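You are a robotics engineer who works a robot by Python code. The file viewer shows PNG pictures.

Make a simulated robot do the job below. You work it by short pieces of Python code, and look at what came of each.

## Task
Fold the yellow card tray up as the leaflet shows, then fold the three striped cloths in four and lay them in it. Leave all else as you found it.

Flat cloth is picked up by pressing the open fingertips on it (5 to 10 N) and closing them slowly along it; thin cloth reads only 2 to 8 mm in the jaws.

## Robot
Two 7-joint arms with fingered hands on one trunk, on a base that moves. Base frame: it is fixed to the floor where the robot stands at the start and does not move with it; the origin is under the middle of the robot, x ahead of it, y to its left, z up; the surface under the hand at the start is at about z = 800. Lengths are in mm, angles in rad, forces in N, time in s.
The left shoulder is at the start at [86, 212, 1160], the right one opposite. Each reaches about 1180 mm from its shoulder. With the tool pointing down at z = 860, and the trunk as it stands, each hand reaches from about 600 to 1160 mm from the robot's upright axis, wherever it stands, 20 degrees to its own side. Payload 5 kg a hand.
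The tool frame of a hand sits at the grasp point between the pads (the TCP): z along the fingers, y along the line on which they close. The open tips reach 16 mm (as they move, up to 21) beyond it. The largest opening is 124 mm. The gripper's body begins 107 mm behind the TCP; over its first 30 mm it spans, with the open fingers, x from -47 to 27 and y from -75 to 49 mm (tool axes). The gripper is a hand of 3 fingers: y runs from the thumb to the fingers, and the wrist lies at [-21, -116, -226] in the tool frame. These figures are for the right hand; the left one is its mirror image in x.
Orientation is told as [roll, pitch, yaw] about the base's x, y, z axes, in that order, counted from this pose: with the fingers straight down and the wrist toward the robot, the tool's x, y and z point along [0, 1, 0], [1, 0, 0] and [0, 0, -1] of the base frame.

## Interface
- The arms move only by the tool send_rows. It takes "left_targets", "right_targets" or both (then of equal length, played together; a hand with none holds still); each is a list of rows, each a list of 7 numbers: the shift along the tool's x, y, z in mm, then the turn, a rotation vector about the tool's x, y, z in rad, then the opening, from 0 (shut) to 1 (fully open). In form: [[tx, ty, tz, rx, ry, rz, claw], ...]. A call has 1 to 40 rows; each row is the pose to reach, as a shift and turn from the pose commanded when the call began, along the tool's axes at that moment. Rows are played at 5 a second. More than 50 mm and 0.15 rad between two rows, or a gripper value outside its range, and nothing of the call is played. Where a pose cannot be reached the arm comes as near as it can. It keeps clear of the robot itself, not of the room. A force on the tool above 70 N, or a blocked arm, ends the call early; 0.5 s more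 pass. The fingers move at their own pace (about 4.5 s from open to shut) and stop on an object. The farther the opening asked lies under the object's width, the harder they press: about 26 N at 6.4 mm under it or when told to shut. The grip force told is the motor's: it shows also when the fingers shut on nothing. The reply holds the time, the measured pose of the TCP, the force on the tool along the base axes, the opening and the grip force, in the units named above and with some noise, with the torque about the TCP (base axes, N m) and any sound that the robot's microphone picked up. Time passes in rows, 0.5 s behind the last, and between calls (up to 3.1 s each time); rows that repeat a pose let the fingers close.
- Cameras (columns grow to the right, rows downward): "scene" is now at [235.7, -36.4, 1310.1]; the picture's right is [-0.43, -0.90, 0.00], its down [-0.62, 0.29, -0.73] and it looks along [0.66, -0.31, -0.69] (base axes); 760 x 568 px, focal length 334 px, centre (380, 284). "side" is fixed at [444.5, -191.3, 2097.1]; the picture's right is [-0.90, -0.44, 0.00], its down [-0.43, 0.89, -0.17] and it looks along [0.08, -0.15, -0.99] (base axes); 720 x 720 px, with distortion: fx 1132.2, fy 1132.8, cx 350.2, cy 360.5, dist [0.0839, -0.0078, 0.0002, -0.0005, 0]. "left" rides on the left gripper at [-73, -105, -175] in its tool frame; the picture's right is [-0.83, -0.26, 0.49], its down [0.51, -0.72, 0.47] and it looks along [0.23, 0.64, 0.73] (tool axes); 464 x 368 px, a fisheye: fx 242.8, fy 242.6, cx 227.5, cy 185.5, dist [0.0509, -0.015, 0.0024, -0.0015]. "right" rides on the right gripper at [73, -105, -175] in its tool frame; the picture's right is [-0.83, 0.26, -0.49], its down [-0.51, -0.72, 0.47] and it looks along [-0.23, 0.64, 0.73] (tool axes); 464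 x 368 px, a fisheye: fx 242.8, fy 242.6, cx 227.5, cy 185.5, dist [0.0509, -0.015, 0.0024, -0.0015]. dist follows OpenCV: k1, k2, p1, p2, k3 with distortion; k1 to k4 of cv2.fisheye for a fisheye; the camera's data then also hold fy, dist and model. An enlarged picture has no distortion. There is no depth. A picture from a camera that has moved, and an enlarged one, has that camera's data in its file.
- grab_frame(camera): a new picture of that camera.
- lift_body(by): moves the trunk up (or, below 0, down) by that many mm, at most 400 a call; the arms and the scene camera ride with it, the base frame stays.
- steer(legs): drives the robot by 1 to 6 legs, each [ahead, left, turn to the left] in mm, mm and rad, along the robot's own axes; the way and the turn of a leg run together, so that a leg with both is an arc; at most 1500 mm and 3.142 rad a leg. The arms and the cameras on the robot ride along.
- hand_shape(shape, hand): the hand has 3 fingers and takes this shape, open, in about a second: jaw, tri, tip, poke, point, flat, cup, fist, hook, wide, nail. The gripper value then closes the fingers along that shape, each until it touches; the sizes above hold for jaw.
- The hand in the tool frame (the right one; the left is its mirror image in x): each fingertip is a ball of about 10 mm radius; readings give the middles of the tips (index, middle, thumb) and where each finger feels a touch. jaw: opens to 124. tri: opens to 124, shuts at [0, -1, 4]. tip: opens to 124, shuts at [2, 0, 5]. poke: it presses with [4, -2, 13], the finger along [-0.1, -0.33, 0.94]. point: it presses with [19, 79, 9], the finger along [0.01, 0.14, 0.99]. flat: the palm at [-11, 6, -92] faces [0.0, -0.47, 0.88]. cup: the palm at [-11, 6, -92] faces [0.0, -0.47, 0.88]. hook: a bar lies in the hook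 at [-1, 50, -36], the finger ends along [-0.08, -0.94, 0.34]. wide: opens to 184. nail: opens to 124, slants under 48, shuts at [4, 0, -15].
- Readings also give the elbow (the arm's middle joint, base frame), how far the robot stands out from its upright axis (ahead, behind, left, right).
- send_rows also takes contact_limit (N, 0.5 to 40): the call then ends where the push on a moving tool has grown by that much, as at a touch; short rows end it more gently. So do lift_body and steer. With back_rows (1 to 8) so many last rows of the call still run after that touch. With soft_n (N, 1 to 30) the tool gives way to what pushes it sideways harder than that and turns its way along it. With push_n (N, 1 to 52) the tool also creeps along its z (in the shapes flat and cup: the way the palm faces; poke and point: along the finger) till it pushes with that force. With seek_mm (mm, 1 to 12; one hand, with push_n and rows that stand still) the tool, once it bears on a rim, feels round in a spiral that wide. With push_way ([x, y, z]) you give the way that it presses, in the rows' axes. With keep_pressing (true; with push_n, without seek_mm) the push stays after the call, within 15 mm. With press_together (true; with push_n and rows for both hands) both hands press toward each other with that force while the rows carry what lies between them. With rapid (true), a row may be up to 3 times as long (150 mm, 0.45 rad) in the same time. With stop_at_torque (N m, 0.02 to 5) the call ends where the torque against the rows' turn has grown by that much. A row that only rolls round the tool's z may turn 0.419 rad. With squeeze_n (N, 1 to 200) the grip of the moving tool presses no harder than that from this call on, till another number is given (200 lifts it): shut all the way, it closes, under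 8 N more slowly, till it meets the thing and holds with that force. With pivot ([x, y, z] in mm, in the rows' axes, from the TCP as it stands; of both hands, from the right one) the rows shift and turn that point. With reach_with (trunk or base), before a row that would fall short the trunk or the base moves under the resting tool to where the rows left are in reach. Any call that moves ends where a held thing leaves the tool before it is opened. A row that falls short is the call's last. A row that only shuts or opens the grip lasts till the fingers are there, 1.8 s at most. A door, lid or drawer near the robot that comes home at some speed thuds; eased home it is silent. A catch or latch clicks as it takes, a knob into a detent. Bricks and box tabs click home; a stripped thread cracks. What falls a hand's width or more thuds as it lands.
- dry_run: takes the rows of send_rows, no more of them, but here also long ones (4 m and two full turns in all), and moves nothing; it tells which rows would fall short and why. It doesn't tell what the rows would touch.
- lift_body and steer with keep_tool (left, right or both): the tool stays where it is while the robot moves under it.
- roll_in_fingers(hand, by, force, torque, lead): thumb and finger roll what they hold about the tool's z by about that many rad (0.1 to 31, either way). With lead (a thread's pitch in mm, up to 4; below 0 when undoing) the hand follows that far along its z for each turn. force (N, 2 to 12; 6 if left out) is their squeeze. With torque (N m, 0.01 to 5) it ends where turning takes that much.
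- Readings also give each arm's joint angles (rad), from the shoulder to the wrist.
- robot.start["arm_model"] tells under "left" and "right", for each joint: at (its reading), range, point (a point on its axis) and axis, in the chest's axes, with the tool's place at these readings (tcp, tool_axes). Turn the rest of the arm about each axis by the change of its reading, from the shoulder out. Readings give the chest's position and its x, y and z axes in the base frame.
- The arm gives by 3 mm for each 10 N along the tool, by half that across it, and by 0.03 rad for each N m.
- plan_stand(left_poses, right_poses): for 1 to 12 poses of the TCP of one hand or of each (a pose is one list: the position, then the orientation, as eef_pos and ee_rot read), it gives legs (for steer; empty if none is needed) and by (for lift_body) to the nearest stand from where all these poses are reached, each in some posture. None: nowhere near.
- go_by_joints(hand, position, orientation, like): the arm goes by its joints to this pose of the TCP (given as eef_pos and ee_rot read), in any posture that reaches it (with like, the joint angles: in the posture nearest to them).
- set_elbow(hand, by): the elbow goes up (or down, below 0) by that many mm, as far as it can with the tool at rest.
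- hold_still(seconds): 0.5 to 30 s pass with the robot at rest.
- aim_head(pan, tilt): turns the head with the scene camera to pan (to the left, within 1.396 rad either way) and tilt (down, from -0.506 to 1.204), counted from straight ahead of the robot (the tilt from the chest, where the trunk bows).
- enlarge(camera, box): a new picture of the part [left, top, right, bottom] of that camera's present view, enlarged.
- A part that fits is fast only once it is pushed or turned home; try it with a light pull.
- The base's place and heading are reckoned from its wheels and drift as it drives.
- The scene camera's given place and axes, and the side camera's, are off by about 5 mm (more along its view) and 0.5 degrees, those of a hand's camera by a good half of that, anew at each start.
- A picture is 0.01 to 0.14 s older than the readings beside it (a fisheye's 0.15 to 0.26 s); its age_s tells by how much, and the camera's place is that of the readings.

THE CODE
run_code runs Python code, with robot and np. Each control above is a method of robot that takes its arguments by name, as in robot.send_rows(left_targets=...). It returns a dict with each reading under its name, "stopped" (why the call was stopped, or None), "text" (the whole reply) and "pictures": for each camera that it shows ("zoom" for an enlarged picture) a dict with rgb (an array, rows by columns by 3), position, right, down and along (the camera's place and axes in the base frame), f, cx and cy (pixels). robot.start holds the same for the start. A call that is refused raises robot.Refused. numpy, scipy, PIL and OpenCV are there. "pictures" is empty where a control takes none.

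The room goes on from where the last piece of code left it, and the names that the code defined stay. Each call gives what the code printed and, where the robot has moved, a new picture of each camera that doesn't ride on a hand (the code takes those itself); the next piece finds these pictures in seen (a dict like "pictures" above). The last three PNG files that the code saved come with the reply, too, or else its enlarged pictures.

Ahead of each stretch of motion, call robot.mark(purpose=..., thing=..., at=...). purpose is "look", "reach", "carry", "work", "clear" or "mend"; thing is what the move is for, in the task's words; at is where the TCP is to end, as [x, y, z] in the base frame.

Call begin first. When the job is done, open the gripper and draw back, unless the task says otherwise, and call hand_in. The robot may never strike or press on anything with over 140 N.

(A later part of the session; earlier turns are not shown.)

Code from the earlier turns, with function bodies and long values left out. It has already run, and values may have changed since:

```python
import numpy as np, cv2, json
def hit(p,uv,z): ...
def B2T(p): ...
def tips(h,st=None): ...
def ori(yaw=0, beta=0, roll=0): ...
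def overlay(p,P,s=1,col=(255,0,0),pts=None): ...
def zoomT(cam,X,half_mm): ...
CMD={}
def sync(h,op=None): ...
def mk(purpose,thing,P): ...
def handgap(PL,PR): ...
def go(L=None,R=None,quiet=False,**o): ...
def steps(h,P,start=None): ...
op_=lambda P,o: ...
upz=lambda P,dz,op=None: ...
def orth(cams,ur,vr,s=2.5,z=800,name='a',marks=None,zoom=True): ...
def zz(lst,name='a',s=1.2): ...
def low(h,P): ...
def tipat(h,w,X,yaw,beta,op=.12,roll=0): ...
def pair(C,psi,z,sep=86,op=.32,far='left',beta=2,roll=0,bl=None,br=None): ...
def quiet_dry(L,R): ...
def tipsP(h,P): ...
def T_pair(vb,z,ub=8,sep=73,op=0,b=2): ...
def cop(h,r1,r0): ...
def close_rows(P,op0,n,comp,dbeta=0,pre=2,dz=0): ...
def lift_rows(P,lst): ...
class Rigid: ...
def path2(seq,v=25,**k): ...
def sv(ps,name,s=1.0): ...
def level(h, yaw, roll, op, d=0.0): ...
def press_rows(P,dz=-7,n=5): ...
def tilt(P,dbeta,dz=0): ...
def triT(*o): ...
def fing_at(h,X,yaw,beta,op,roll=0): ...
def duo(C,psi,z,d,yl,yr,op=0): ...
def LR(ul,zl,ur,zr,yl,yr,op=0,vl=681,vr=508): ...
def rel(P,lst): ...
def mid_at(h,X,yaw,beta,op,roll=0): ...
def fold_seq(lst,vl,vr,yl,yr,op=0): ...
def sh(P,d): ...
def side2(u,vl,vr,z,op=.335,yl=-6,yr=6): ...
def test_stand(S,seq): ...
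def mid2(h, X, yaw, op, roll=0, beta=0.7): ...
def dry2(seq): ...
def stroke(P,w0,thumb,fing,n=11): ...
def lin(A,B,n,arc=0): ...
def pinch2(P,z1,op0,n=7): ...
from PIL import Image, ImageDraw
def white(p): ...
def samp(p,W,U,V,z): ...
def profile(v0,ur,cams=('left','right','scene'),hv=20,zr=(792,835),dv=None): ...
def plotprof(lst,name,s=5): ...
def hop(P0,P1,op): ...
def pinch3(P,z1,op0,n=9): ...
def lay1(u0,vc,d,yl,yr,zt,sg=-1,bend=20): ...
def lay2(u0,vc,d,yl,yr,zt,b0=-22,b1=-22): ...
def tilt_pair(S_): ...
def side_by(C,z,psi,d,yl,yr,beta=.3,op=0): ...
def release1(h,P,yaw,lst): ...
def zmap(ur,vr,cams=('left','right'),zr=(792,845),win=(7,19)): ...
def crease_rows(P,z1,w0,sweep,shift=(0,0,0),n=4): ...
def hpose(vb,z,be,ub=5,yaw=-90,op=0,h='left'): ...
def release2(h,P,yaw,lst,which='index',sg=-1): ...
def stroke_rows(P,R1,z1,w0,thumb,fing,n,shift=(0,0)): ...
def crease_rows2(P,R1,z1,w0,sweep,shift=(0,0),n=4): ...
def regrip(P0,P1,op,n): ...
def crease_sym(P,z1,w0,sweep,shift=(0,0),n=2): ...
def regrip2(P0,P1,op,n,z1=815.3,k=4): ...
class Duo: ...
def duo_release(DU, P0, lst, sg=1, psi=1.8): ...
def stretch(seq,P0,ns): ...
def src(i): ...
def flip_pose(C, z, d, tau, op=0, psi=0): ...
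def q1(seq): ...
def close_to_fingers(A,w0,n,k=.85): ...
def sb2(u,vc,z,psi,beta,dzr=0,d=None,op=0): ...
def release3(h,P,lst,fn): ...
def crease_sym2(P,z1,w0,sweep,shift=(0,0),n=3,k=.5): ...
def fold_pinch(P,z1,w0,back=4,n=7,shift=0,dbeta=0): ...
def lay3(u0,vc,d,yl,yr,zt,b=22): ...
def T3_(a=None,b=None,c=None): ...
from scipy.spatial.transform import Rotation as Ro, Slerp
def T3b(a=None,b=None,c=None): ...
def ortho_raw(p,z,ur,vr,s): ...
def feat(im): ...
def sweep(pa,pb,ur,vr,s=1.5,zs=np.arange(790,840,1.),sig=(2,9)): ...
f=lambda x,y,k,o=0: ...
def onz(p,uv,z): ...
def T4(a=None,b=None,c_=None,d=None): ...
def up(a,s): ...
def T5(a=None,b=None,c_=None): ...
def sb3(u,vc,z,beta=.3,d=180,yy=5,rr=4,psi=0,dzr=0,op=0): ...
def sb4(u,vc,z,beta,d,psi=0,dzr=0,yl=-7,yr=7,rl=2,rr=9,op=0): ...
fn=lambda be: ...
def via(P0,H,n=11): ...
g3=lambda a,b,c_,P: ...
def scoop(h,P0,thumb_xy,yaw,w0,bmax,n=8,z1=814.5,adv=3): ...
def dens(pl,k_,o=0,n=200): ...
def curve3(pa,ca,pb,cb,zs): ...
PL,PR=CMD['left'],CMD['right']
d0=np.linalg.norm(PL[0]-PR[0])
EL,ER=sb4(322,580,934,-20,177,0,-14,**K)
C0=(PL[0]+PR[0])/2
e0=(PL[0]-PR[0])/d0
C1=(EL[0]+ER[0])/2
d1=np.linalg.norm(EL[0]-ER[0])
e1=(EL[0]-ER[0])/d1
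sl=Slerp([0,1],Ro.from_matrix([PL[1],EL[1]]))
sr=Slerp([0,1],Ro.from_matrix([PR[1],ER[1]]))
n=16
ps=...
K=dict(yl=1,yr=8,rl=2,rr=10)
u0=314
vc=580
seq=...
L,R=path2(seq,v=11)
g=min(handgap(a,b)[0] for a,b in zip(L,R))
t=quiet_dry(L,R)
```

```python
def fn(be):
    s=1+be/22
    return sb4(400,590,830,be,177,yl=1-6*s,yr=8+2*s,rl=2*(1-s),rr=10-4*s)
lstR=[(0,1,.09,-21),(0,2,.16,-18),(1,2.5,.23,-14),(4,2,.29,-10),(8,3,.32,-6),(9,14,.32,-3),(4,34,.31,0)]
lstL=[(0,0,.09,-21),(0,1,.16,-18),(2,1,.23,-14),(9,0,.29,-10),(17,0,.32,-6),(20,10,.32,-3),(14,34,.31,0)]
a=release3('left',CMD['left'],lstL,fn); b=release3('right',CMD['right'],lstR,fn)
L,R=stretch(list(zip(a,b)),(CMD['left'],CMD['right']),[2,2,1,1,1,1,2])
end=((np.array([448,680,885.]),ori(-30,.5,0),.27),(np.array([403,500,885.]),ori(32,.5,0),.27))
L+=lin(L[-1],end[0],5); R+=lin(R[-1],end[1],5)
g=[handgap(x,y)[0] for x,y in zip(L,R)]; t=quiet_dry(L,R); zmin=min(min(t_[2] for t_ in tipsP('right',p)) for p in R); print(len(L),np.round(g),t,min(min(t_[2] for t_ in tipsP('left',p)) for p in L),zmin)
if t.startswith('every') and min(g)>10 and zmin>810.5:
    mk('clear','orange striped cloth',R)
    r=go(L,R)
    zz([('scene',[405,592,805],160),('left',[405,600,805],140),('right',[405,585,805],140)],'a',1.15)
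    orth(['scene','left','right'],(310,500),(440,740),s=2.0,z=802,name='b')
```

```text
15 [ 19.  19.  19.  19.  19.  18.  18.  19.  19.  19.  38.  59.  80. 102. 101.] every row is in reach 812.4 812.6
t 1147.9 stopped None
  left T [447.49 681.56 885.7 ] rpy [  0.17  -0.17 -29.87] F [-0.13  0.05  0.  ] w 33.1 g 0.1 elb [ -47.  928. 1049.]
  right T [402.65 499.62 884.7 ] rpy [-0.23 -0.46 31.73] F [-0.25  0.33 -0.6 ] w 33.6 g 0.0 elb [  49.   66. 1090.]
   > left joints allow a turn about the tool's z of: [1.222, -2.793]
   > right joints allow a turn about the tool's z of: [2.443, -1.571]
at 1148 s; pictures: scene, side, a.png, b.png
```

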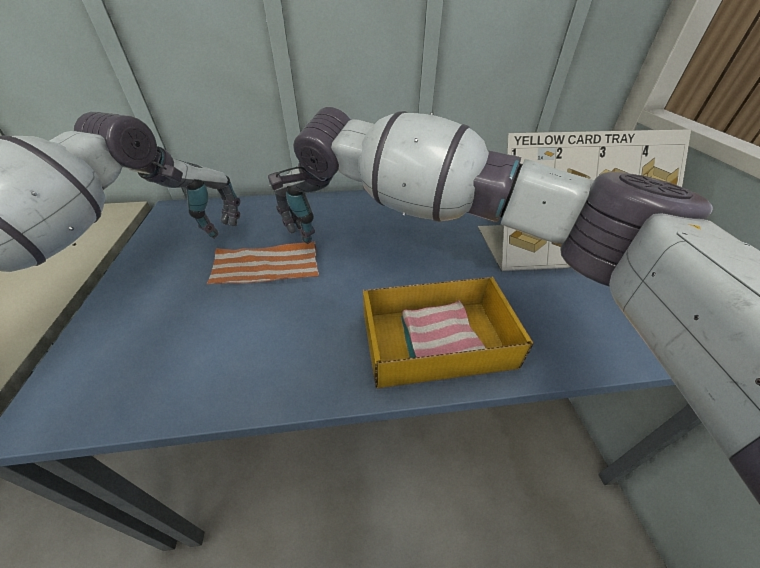

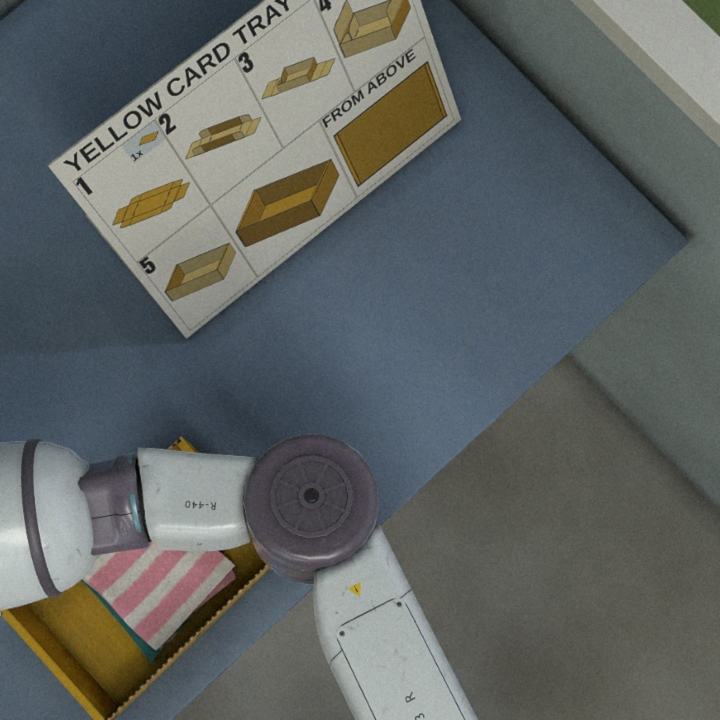

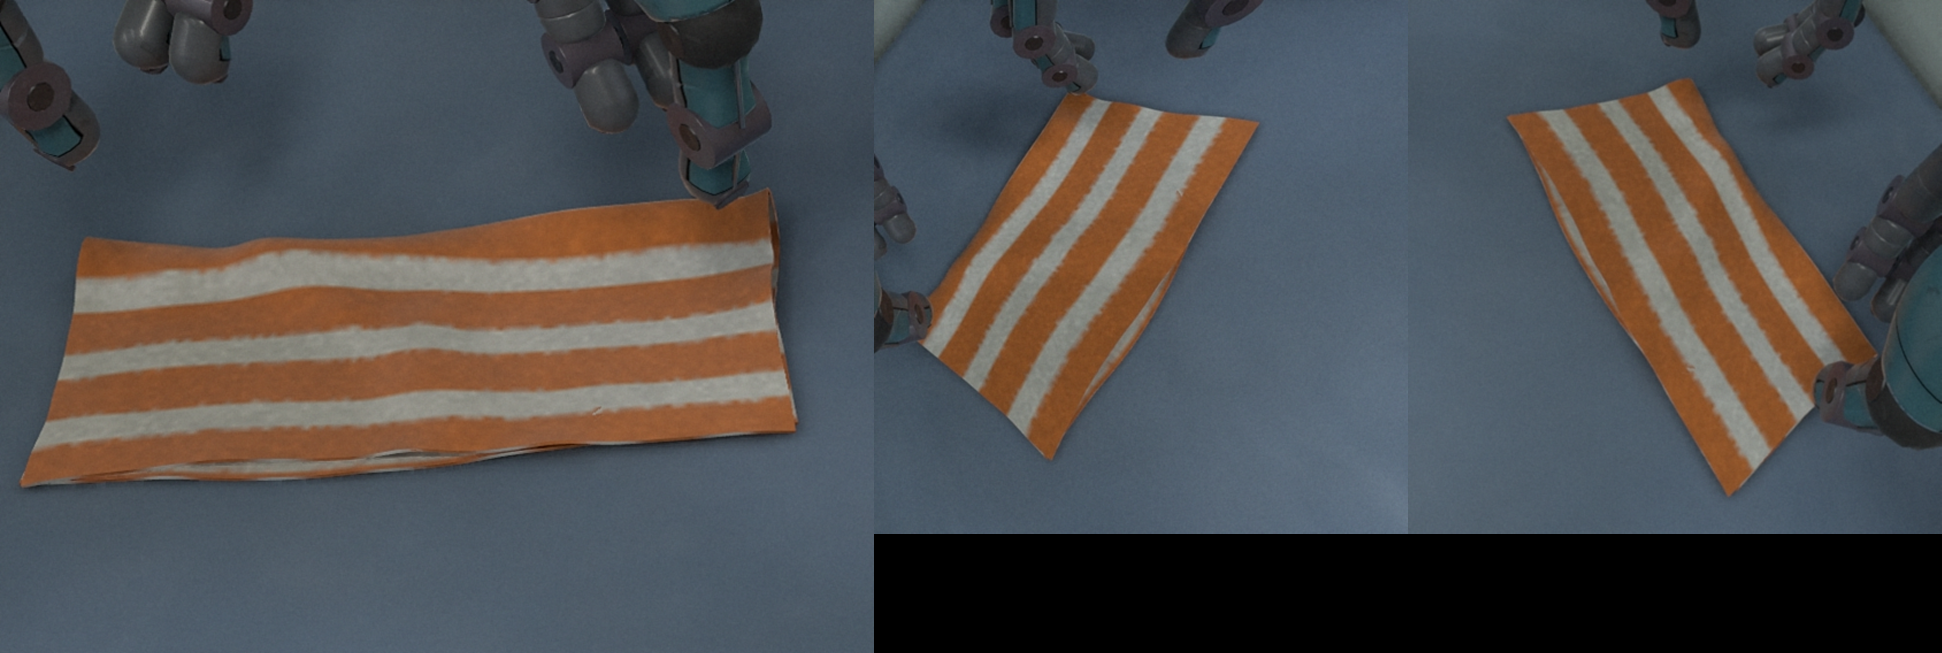

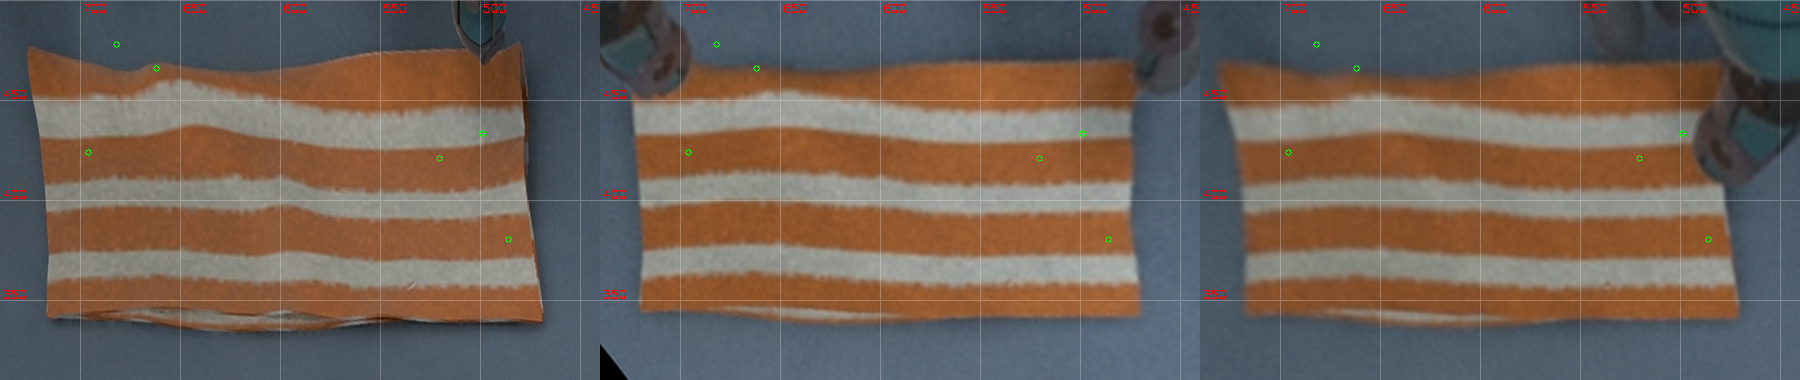

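```python
PL,PR=pair((404.5,597.3),2.5,827,sep=73,op=.21,roll=1.8,beta=.55)
print(tipsP('left',PL),tipsP('right',PR),handgap(PL,PR))
seq=[((np.array([441,653,878.]),ori(-58,.6,-1),.25),(np.array([373,524,880.]),ori(61,.6,-1),.25)),
     ((np.array([439,620,860.]),ori(-82,.6,-1.8),.23),(np.array([365,570,860.]),ori(85,.6,-1.8),.23)),
     (PL,PR)]
L,R=path2(seq,v=18); g=[handgap(a,b)[0] for a,b in zip(L,R)]; t=quiet_dry(L,R); print(len(L),np.round(g),t)
if min(g)>8 and t.startswith('every'):
    mk('reach','orange striped cloth',L)
    FREE=go(L,R); sync('left',.21); sync('right',.21)
    print(np.round(B2T(tips('left')),1),np.round(B2T(tips('right')),1))
    orth(['scene','left','right'],(310,500),(440,740),s=2.0,z=802,name='b')
    zz([('scene',[405,595,808],145),('scene',[365,595,808],55)],'a',1.15)
```

```text
[array([430.1, 575.5, 822.6]), array([454.3, 576.4, 821.9]), array([436.8, 622.5, 823.1])] [array([355.5, 618. , 822.1]), array([379.7, 619.3, 822.8]), array([366.2, 571.8, 823.1])] (np.float64(17.8), 'palm', 'palm')
13 [97. 89. 76. 60. 44. 31. 21. 19. 22. 19. 17. 19. 18.] every row is in reach
t 1151.0 stopped None
  left T [437.15 599.61 826.8 ] rpy [ -2.01  -0.57 -87.56] F [ 0.04 -0.09 -0.1 ] w 26.4 g 0.1 elb [  25.  800. 1036.]
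  right T [364.7  595.84 826.7 ] rpy [-1.89 -0.52 92.4 ] F [-0.46  0.57 -0.5 ] w 27.0 g 0.0 elb [  59.  177. 1042.]
   > left joints allow a turn about the tool's z of: [0.349, -1.571]
   > right joints allow a turn about the tool's z of: [1.745, -0.698]
[[429.4 576.  821.9]
 [452.5 576.9 821.2]
 [437.2 623.4 822.7]] [[354.7 618.5 822. ]
 [379.5 619.  822.1]
 [365.7 571.8 823.3]]
at 1151 s; pictures: scene, side, b.png, a.png
```

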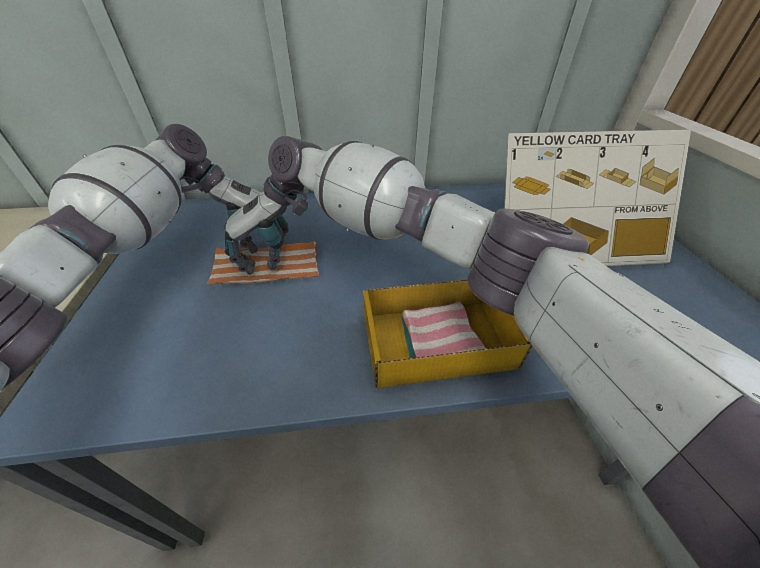

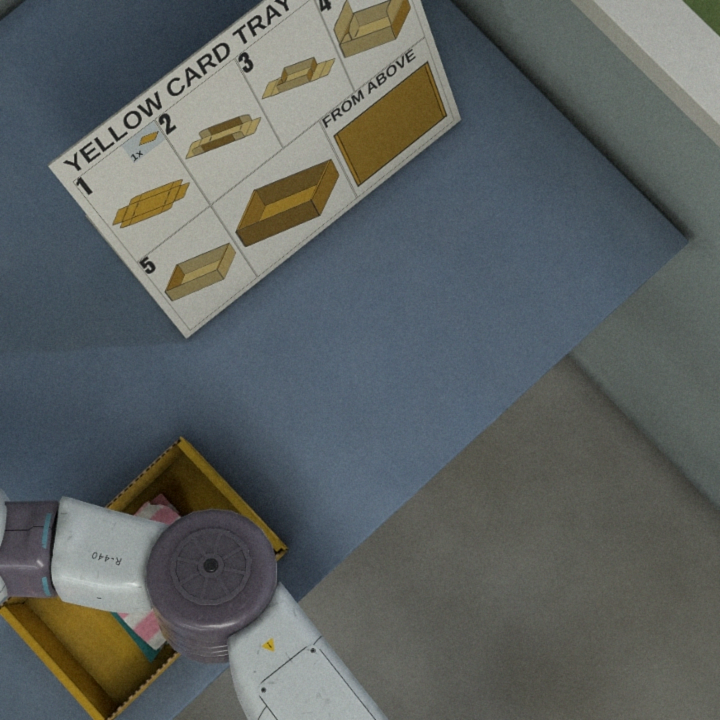

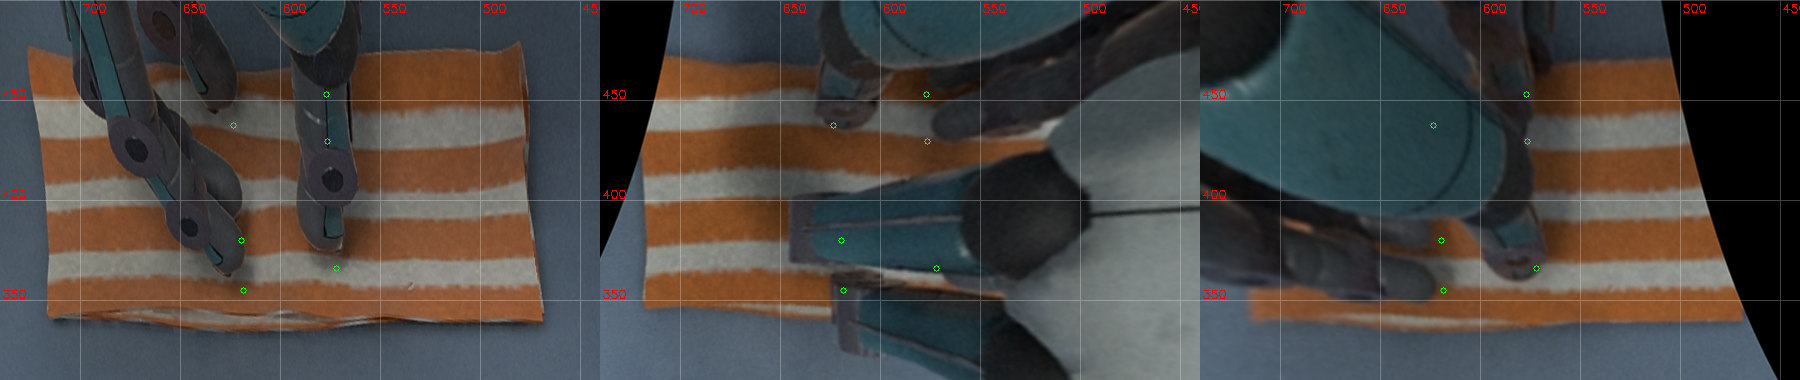

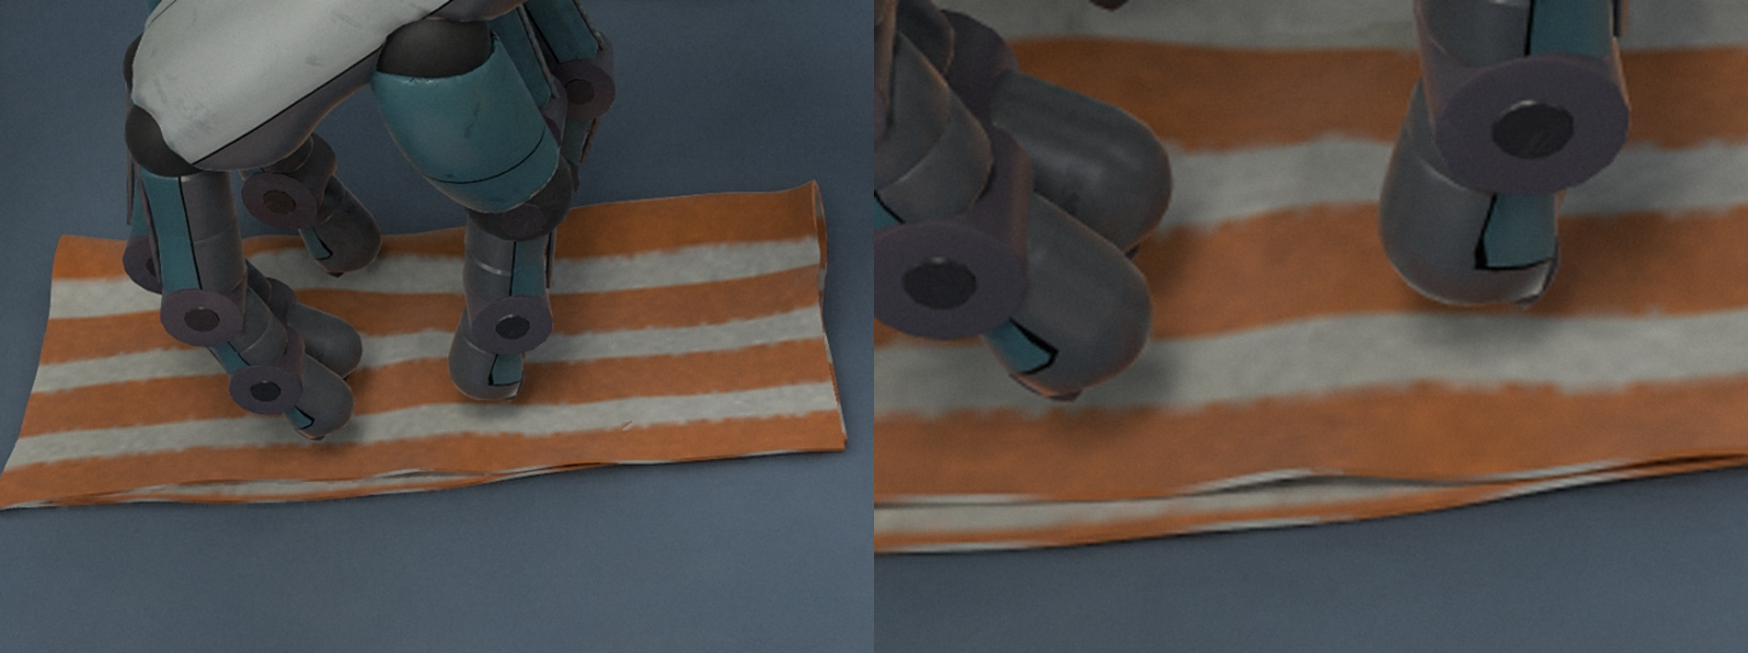

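```python
L=crease_sym(CMD['left'],815.5,26,11,(0,-.7),n=3)[:-2]; R=crease_sym(CMD['right'],815.5,26,11,(0,-.7),n=3)[:-2]; oL,oR=L[-1][2],R[-1][2]
mk('work','orange striped cloth',L)
r=go(L,R,push_n=8); CMD['left']=op_(CMD['left'],oL); CMD['right']=op_(CMD['right'],oR)
print(np.round(B2T(tips('left')),1),np.round(B2T(tips('right')),1),cop('left',r,FREE),cop('right',r,FREE))
orth(['scene','left','right'],(310,500),(440,740),s=2.0,z=802,name='b')
zz([('scene',[405,595,808],145),('scene',[360,595,808],50)],'a',1.15)
```

```text
t 1154.2 stopped None
  left T [436.35 598.18 816.1 ] rpy [ -1.6   -0.63 -87.45] F [-0.09 -0.8  11.8 ] w 13.9 g 0.1 elb [  25.  797. 1030.]
  right T [364.61 595.04 815.1 ] rpy [-2.01 -0.57 92.23] F [ 0.17 -0.91  9.6 ] w 14.8 g 0.0 elb [  57.  180. 1035.]
   > left_mean force: [-0.58, -0.16, 8.47]
   > right_mean force: [0.61, 0.31, 8.63]
   > left joints allow a turn about the tool's z of: [0.349, -1.571]
   > right joints allow a turn about the tool's z of: [1.745, -0.698]
[[428.5 579.4 810.5]
 [452.5 581.2 810.8]
 [435.3 616.6 811.2]] [[355.7 610.7 810.1]
 [379.9 612.2 810.5]
 [365.8 575.1 811.5]] (array([-0.8,  0.4, -8.5]), np.float64(1.9), np.float64(-5.7)) (array([-1.2,  0. , -9.1]), np.float64(5.0), np.float64(14.0))
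at 1154 s; pictures: scene, side, b.png, a.png
```

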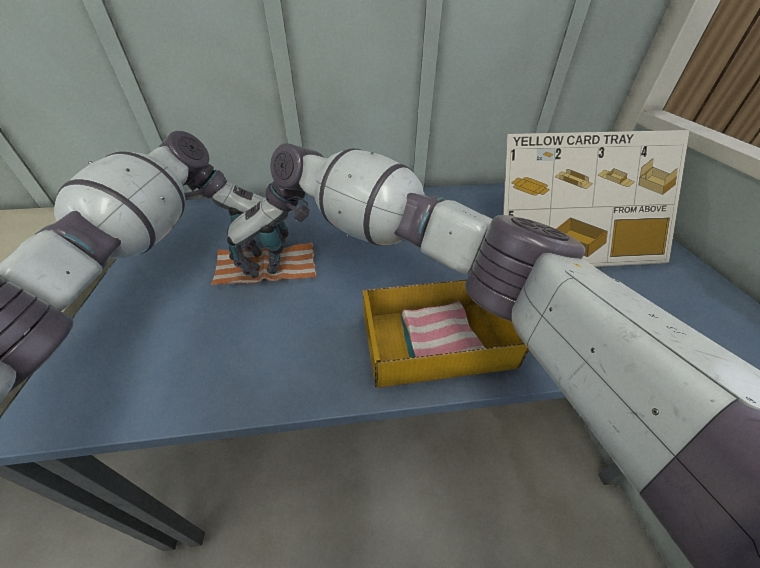

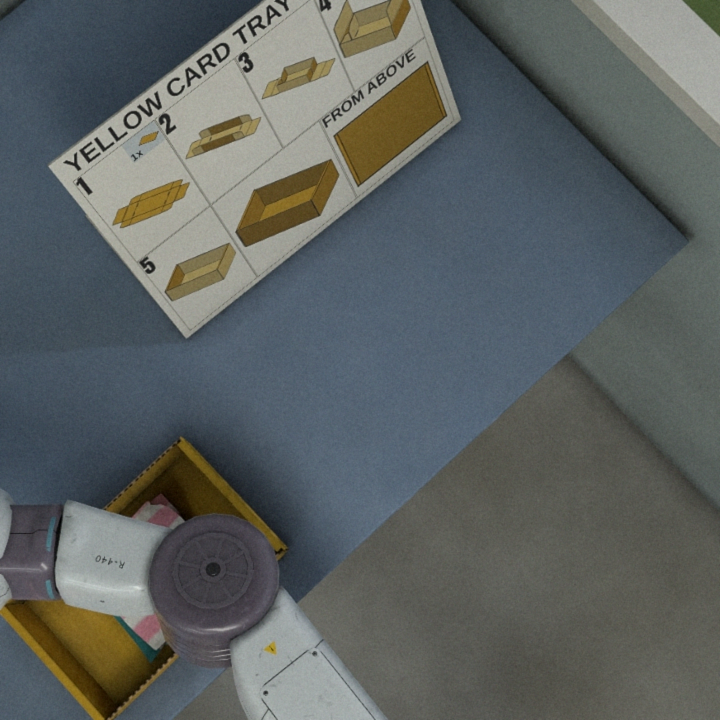

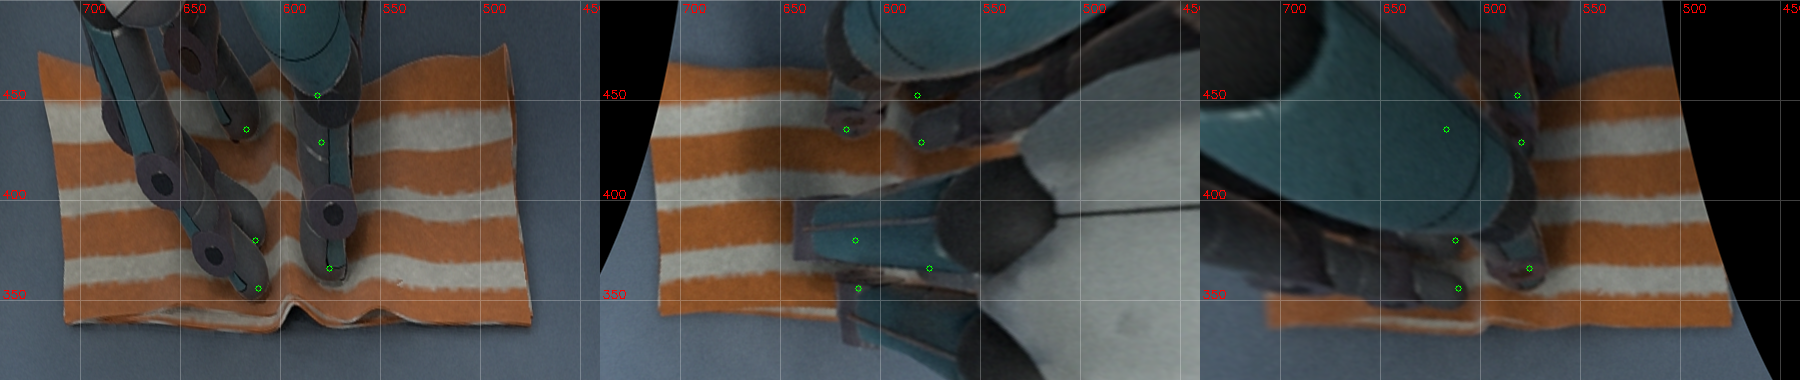

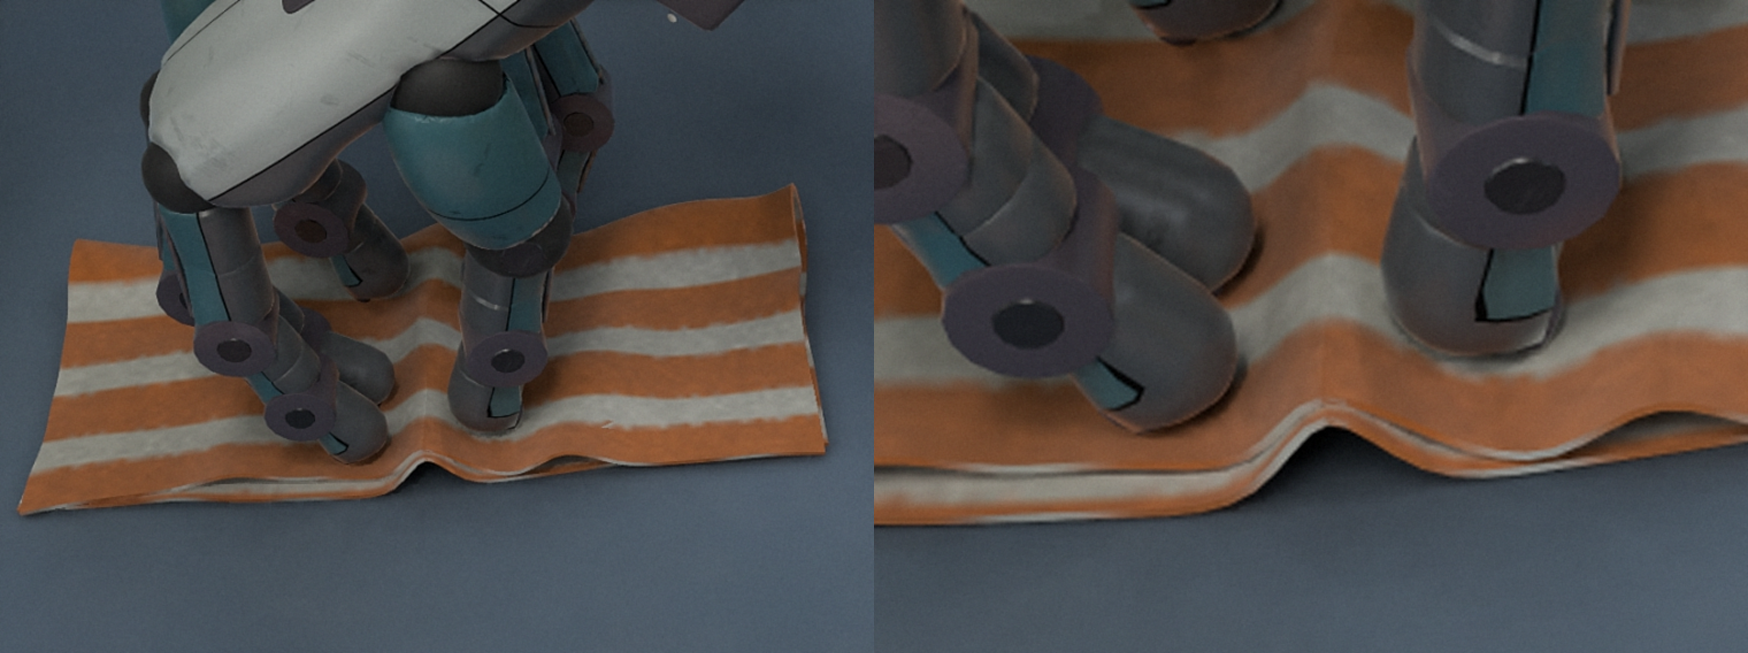

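```python
w1=46; o1=w1/124
PL,PR=pair((402.8,595),4.5,816,sep=72,op=o1,roll=1.8,beta=.6)
def offrows(P0,P1,w0):
    out=[]
    for i,(dz,dw) in enumerate([(6,4),(10,9),(13,14),(14,19),(14,24),(14,29),(14,34),(14,40)]):
        s=np.clip((i-1)/5,0,1)
        out.append((np.array([*(P0[0][:2]*(1-s)+P1[0][:2]*s),P0[0][2]+dz]),P1[1] if i>2 else P0[1],min(w0+dw,w1)/124))
    return out+[out[-1]]
La,Ra=offrows(CMD['left'],PL,15),offrows(CMD['right'],PR,15)
t=quiet_dry(La,Ra); print(t,min(handgap(a,b)[0] for a,b in zip(La,Ra)))
if t.startswith('every'):
    mk('reach','orange striped cloth',La)
    r=go(La,Ra); sync('left',o1); sync('right',o1)
    print(np.round(B2T(tips('left')),1),np.round(B2T(tips('right')),1))
    orth(['scene','left','right'],(310,500),(440,740),s=2.0,z=802,name='b')
    zz([('scene',[405,595,808],145),('scene',[360,595,808],50)],'a',1.15)
```

```text
every row is in reach 16.5
t 1157.2 stopped None
  left T [436.83 598.82 821.5 ] rpy [ -1.89  -0.52 -85.44] F [-0.13  0.05  0.  ] w 43.8 g 0.1 elb [  22.  805. 1029.]
  right T [364.37 591.79 821.8 ] rpy [-1.72 -0.4  94.64] F [-0.34  0.29 -0.6 ] w 44.1 g 0.1 elb [  58.  181. 1038.]
   > left_mean force: [-0.06, 0.09, -0.08]
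   > right_mean force: [-0.22, 0.43, -0.55]
   > left joints allow a turn about the tool's z of: [0.349, -1.571]
   > right joints allow a turn about the tool's z of: [1.745, -0.524]
[[430.  565.9 816.6]
 [455.7 567.2 816.3]
 [434.2 633.2 817.4]] [[352.9 623.2 816.4]
 [377.7 626.1 818.1]
 [367.4 558.2 816.6]]
at 1157 s; pictures: scene, side, b.png, a.png
```

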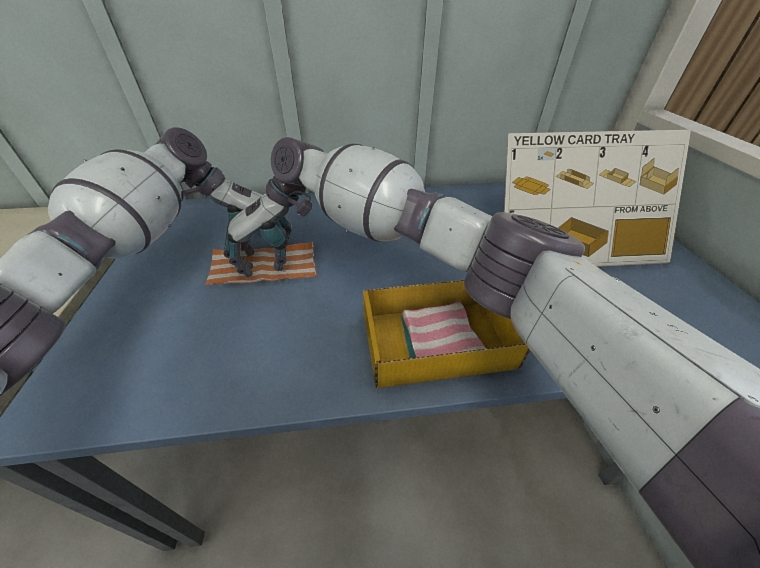

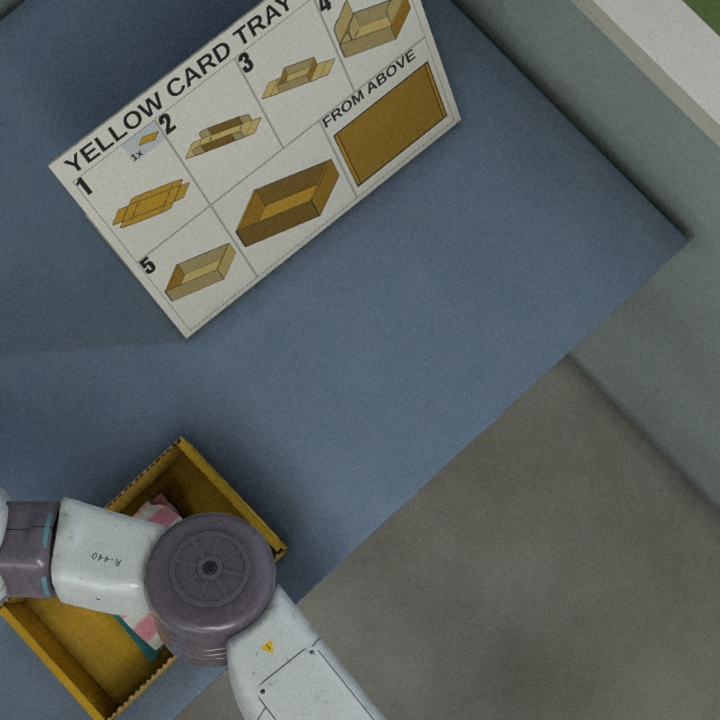

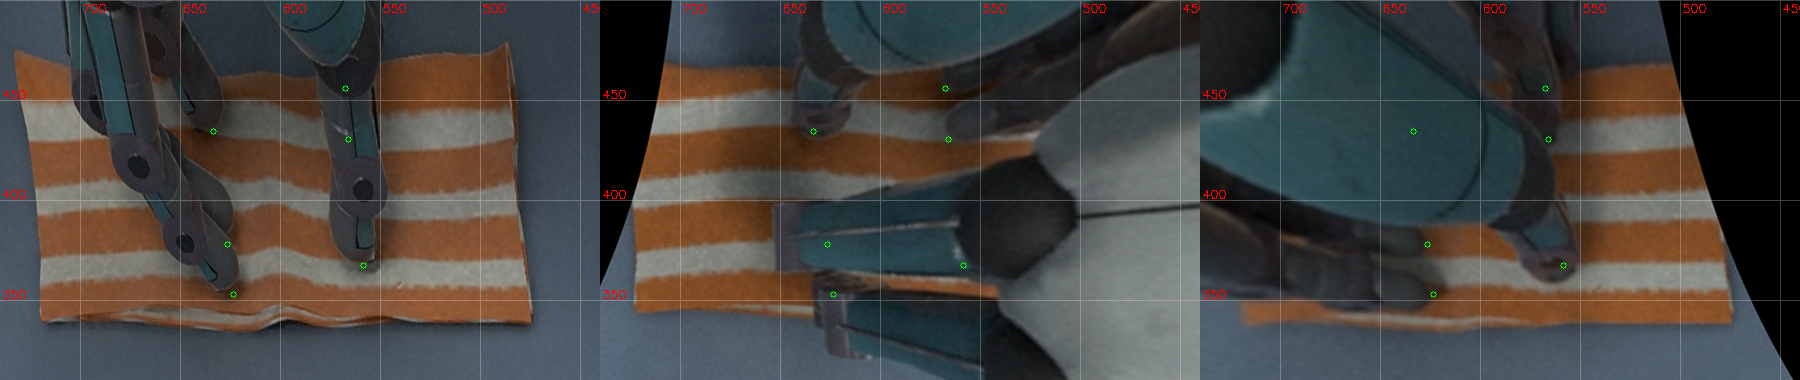

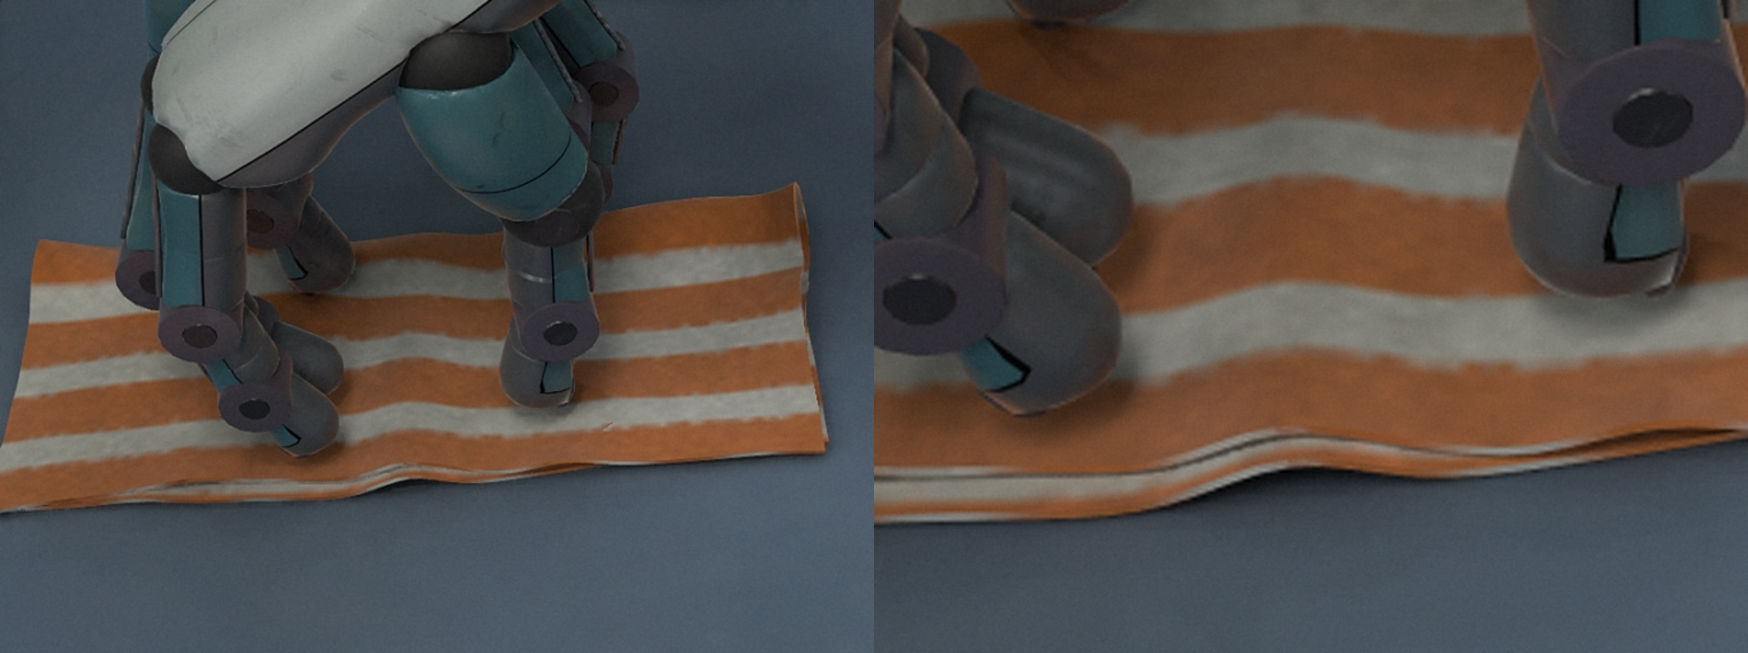

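```python
w1=48; o1=w1/124
PL,PR=pair((402.8,601.4),4.8,815.3,sep=72,op=o1,roll=1.8,beta=.6)
def half(P0,P1,n=6,wend=20):
    top=(np.array([*P1[0][:2],P0[0][2]]),P1[1],o1)
    return lin(P0,top,2),[upz(P1,2),P1,P1,P1]+[op_(P1,(w1+(wend-w1)*i/n)/124) for i in range(1,n+1)]+[op_(P1,wend/124)]
La,Lb=half(CMD['left'],PL); Ra,Rb=half(CMD['right'],PR)
print(tipsP('left',PL),tipsP('right',PR))
mk('reach','orange striped cloth',La); r=go(La,Ra,quiet=True); FREE=r
mk('work','orange striped cloth',Lb)
r=go(Lb,Rb,push_n=9); CMD['left']=op_(CMD['left'],20/124); CMD['right']=op_(CMD['right'],20/124)
print(np.round(B2T(tips('left')),1),np.round(B2T(tips('right')),1),cop('left',r,FREE),cop('right',r,FREE))
orth(['scene','left','right'],(310,500),(440,740),s=2.0,z=802,name='b')
zz([('scene',[405,600,808],145),('scene',[360,598,808],50)],'a',1.15)
```

```text
[array([429.7, 569.9, 810.7]), array([453.8, 571.5, 809.9]), array([432.7, 638.6, 810.9])] [array([352.6, 631. , 810.2]), array([376.7, 633.4, 810.9]), array([367. , 563.7, 810.9])]
t 1162.0 stopped None
  left T [433.42 603.23 814.  ] rpy [ -1.78  -0.8  -85.56] F [-1.42  0.26  9.2 ] w 16.2 g 5.5 elb [  19.  807. 1023.]
  right T [363.28 598.93 813.6 ] rpy [-1.83 -0.69 94.64] F [1.05 0.34 7.2 ] w 16.5 g 7.0 elb [  57.  189. 1031.]
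   > left_mean force: [-0.33, -0.17, 8.58]
   > right_mean force: [0.38, 0.42, 8.57]
   > left joints allow a turn about the tool's z of: [0.349, -1.571]
   > right joints allow a turn about the tool's z of: [1.745, -0.524]
[[426.7 587.6 811.8]
 [450.5 588.2 810.6]
 [430.7 611.1 814.1]] [[354.7 611.4 810.6]
 [377.1 615.9 811.8]
 [363.6 588.4 812.7]] (array([-0.3,  0.3, -8.7]), np.float64(0.2), np.float64(9.2)) (array([-1. ,  0.4, -9.1]), np.float64(11.7), np.float64(5.3))
at 1162 s; pictures: scene, side, b.png, a.png
```

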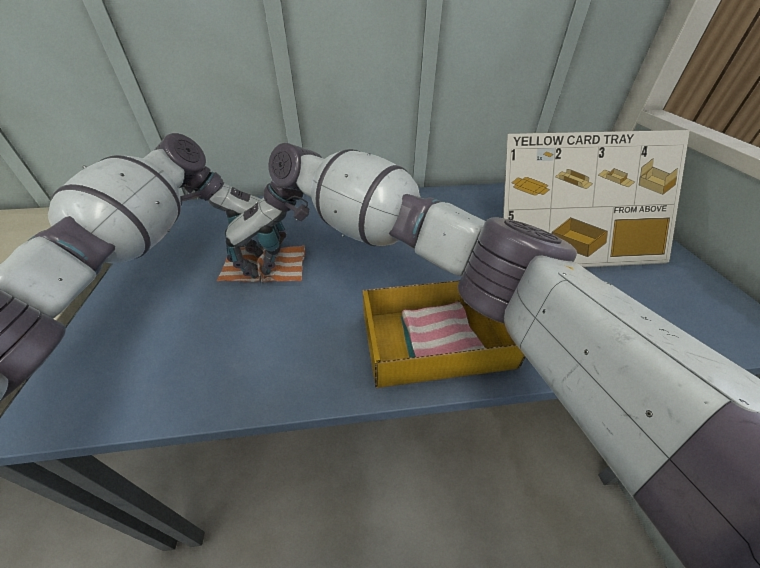

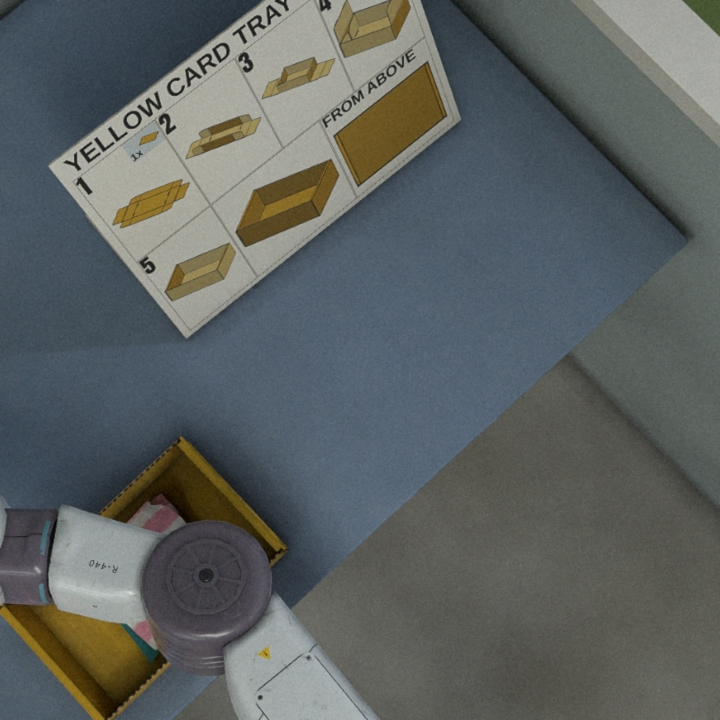

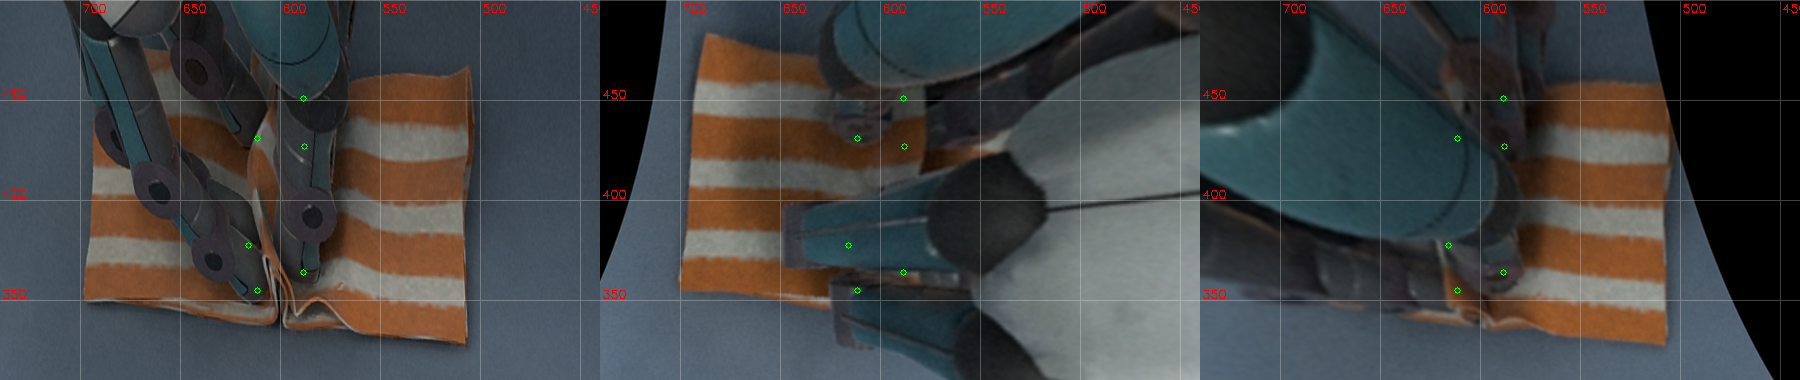

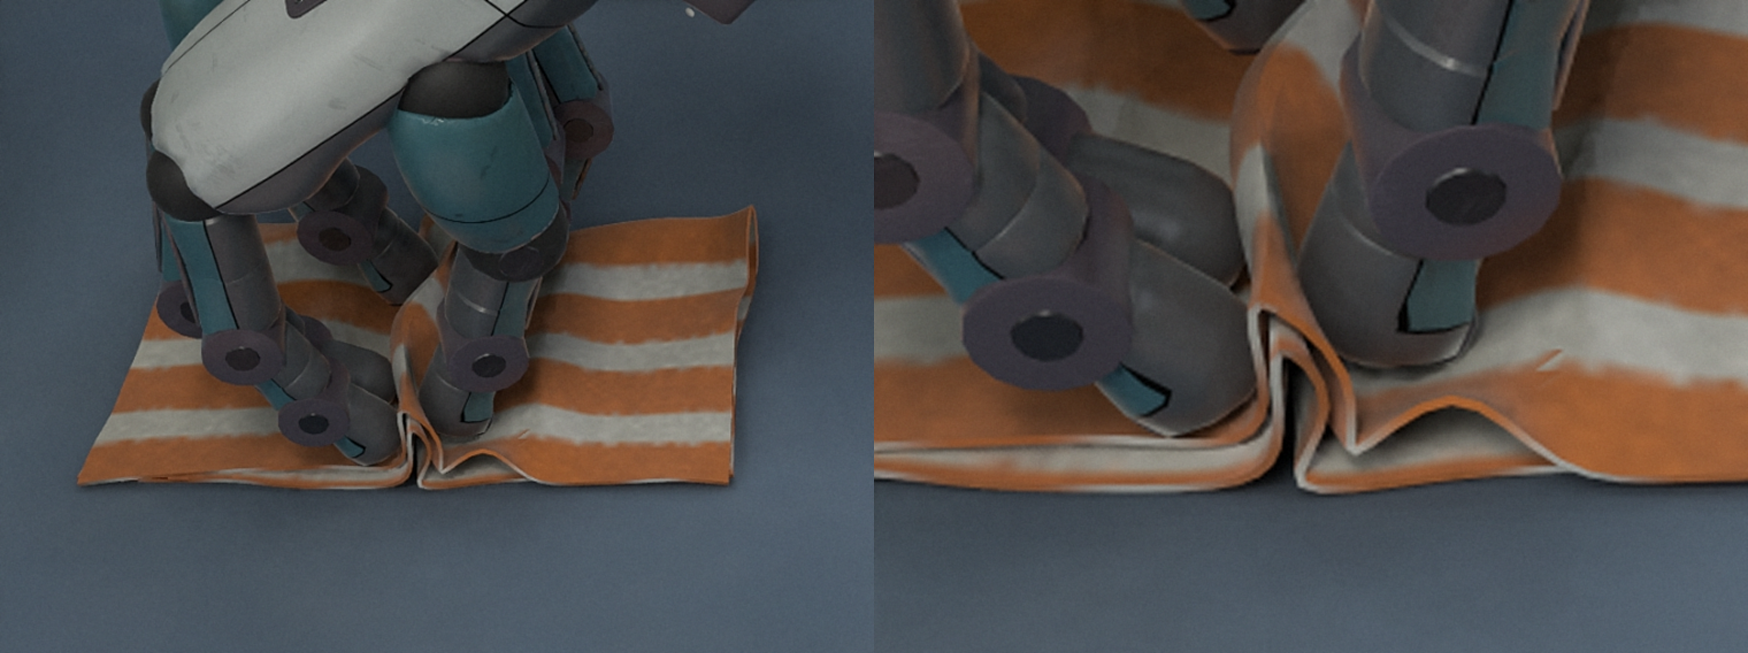

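```python
PL,PR=CMD['left'],CMD['right']
Lb=[op_(PL,o) for o in (.1,.05,0,0)]; Rb=[op_(PR,o) for o in (.1,.05,0,0)]
mk('work','orange striped cloth',Lb)
r=go(Lb,Rb,push_n=8); CMD['left']=op_(CMD['left'],0); CMD['right']=op_(CMD['right'],0); print(r['left_fingertips'],r['right_fingertips'])
orth(['scene','left','right'],(310,500),(440,740),s=2.0,z=802,name='b')
zz([('scene',[405,600,808],145),('scene',[360,598,808],50)],'a',1.15)
```

```text
t 1163.7 stopped None
  left T [433.91 603.12 814.5 ] rpy [ -1.89  -0.8  -85.56] F [-1.88 -0.69  8.5 ] w 10.1 g 25.8 elb [  20.  806. 1024.]
  right T [363.6  599.18 814.1 ] rpy [-1.83 -0.69 94.64] F [0.54 1.54 6.5 ] w 10.4 g 25.8 elb [  57.  189. 1032.]
   > left_mean force: [-0.49, -0.42, 8.36]
   > right_mean force: [1.06, 0.98, 7.86]
   > left joints allow a turn about the tool's z of: [0.349, -1.571]
   > right joints allow a turn about the tool's z of: [1.745, -0.524]
[[-7.9, 13.2, 3.8], [14.5, 13.9, 3.8], [-1.1, -8.7, 1.1]] [[8.8, 12.0, 3.3], [-14.7, 13.0, 4.7], [0.5, -9.8, 1.4]]
at 1164 s; pictures: scene, side, b.png, a.png
```

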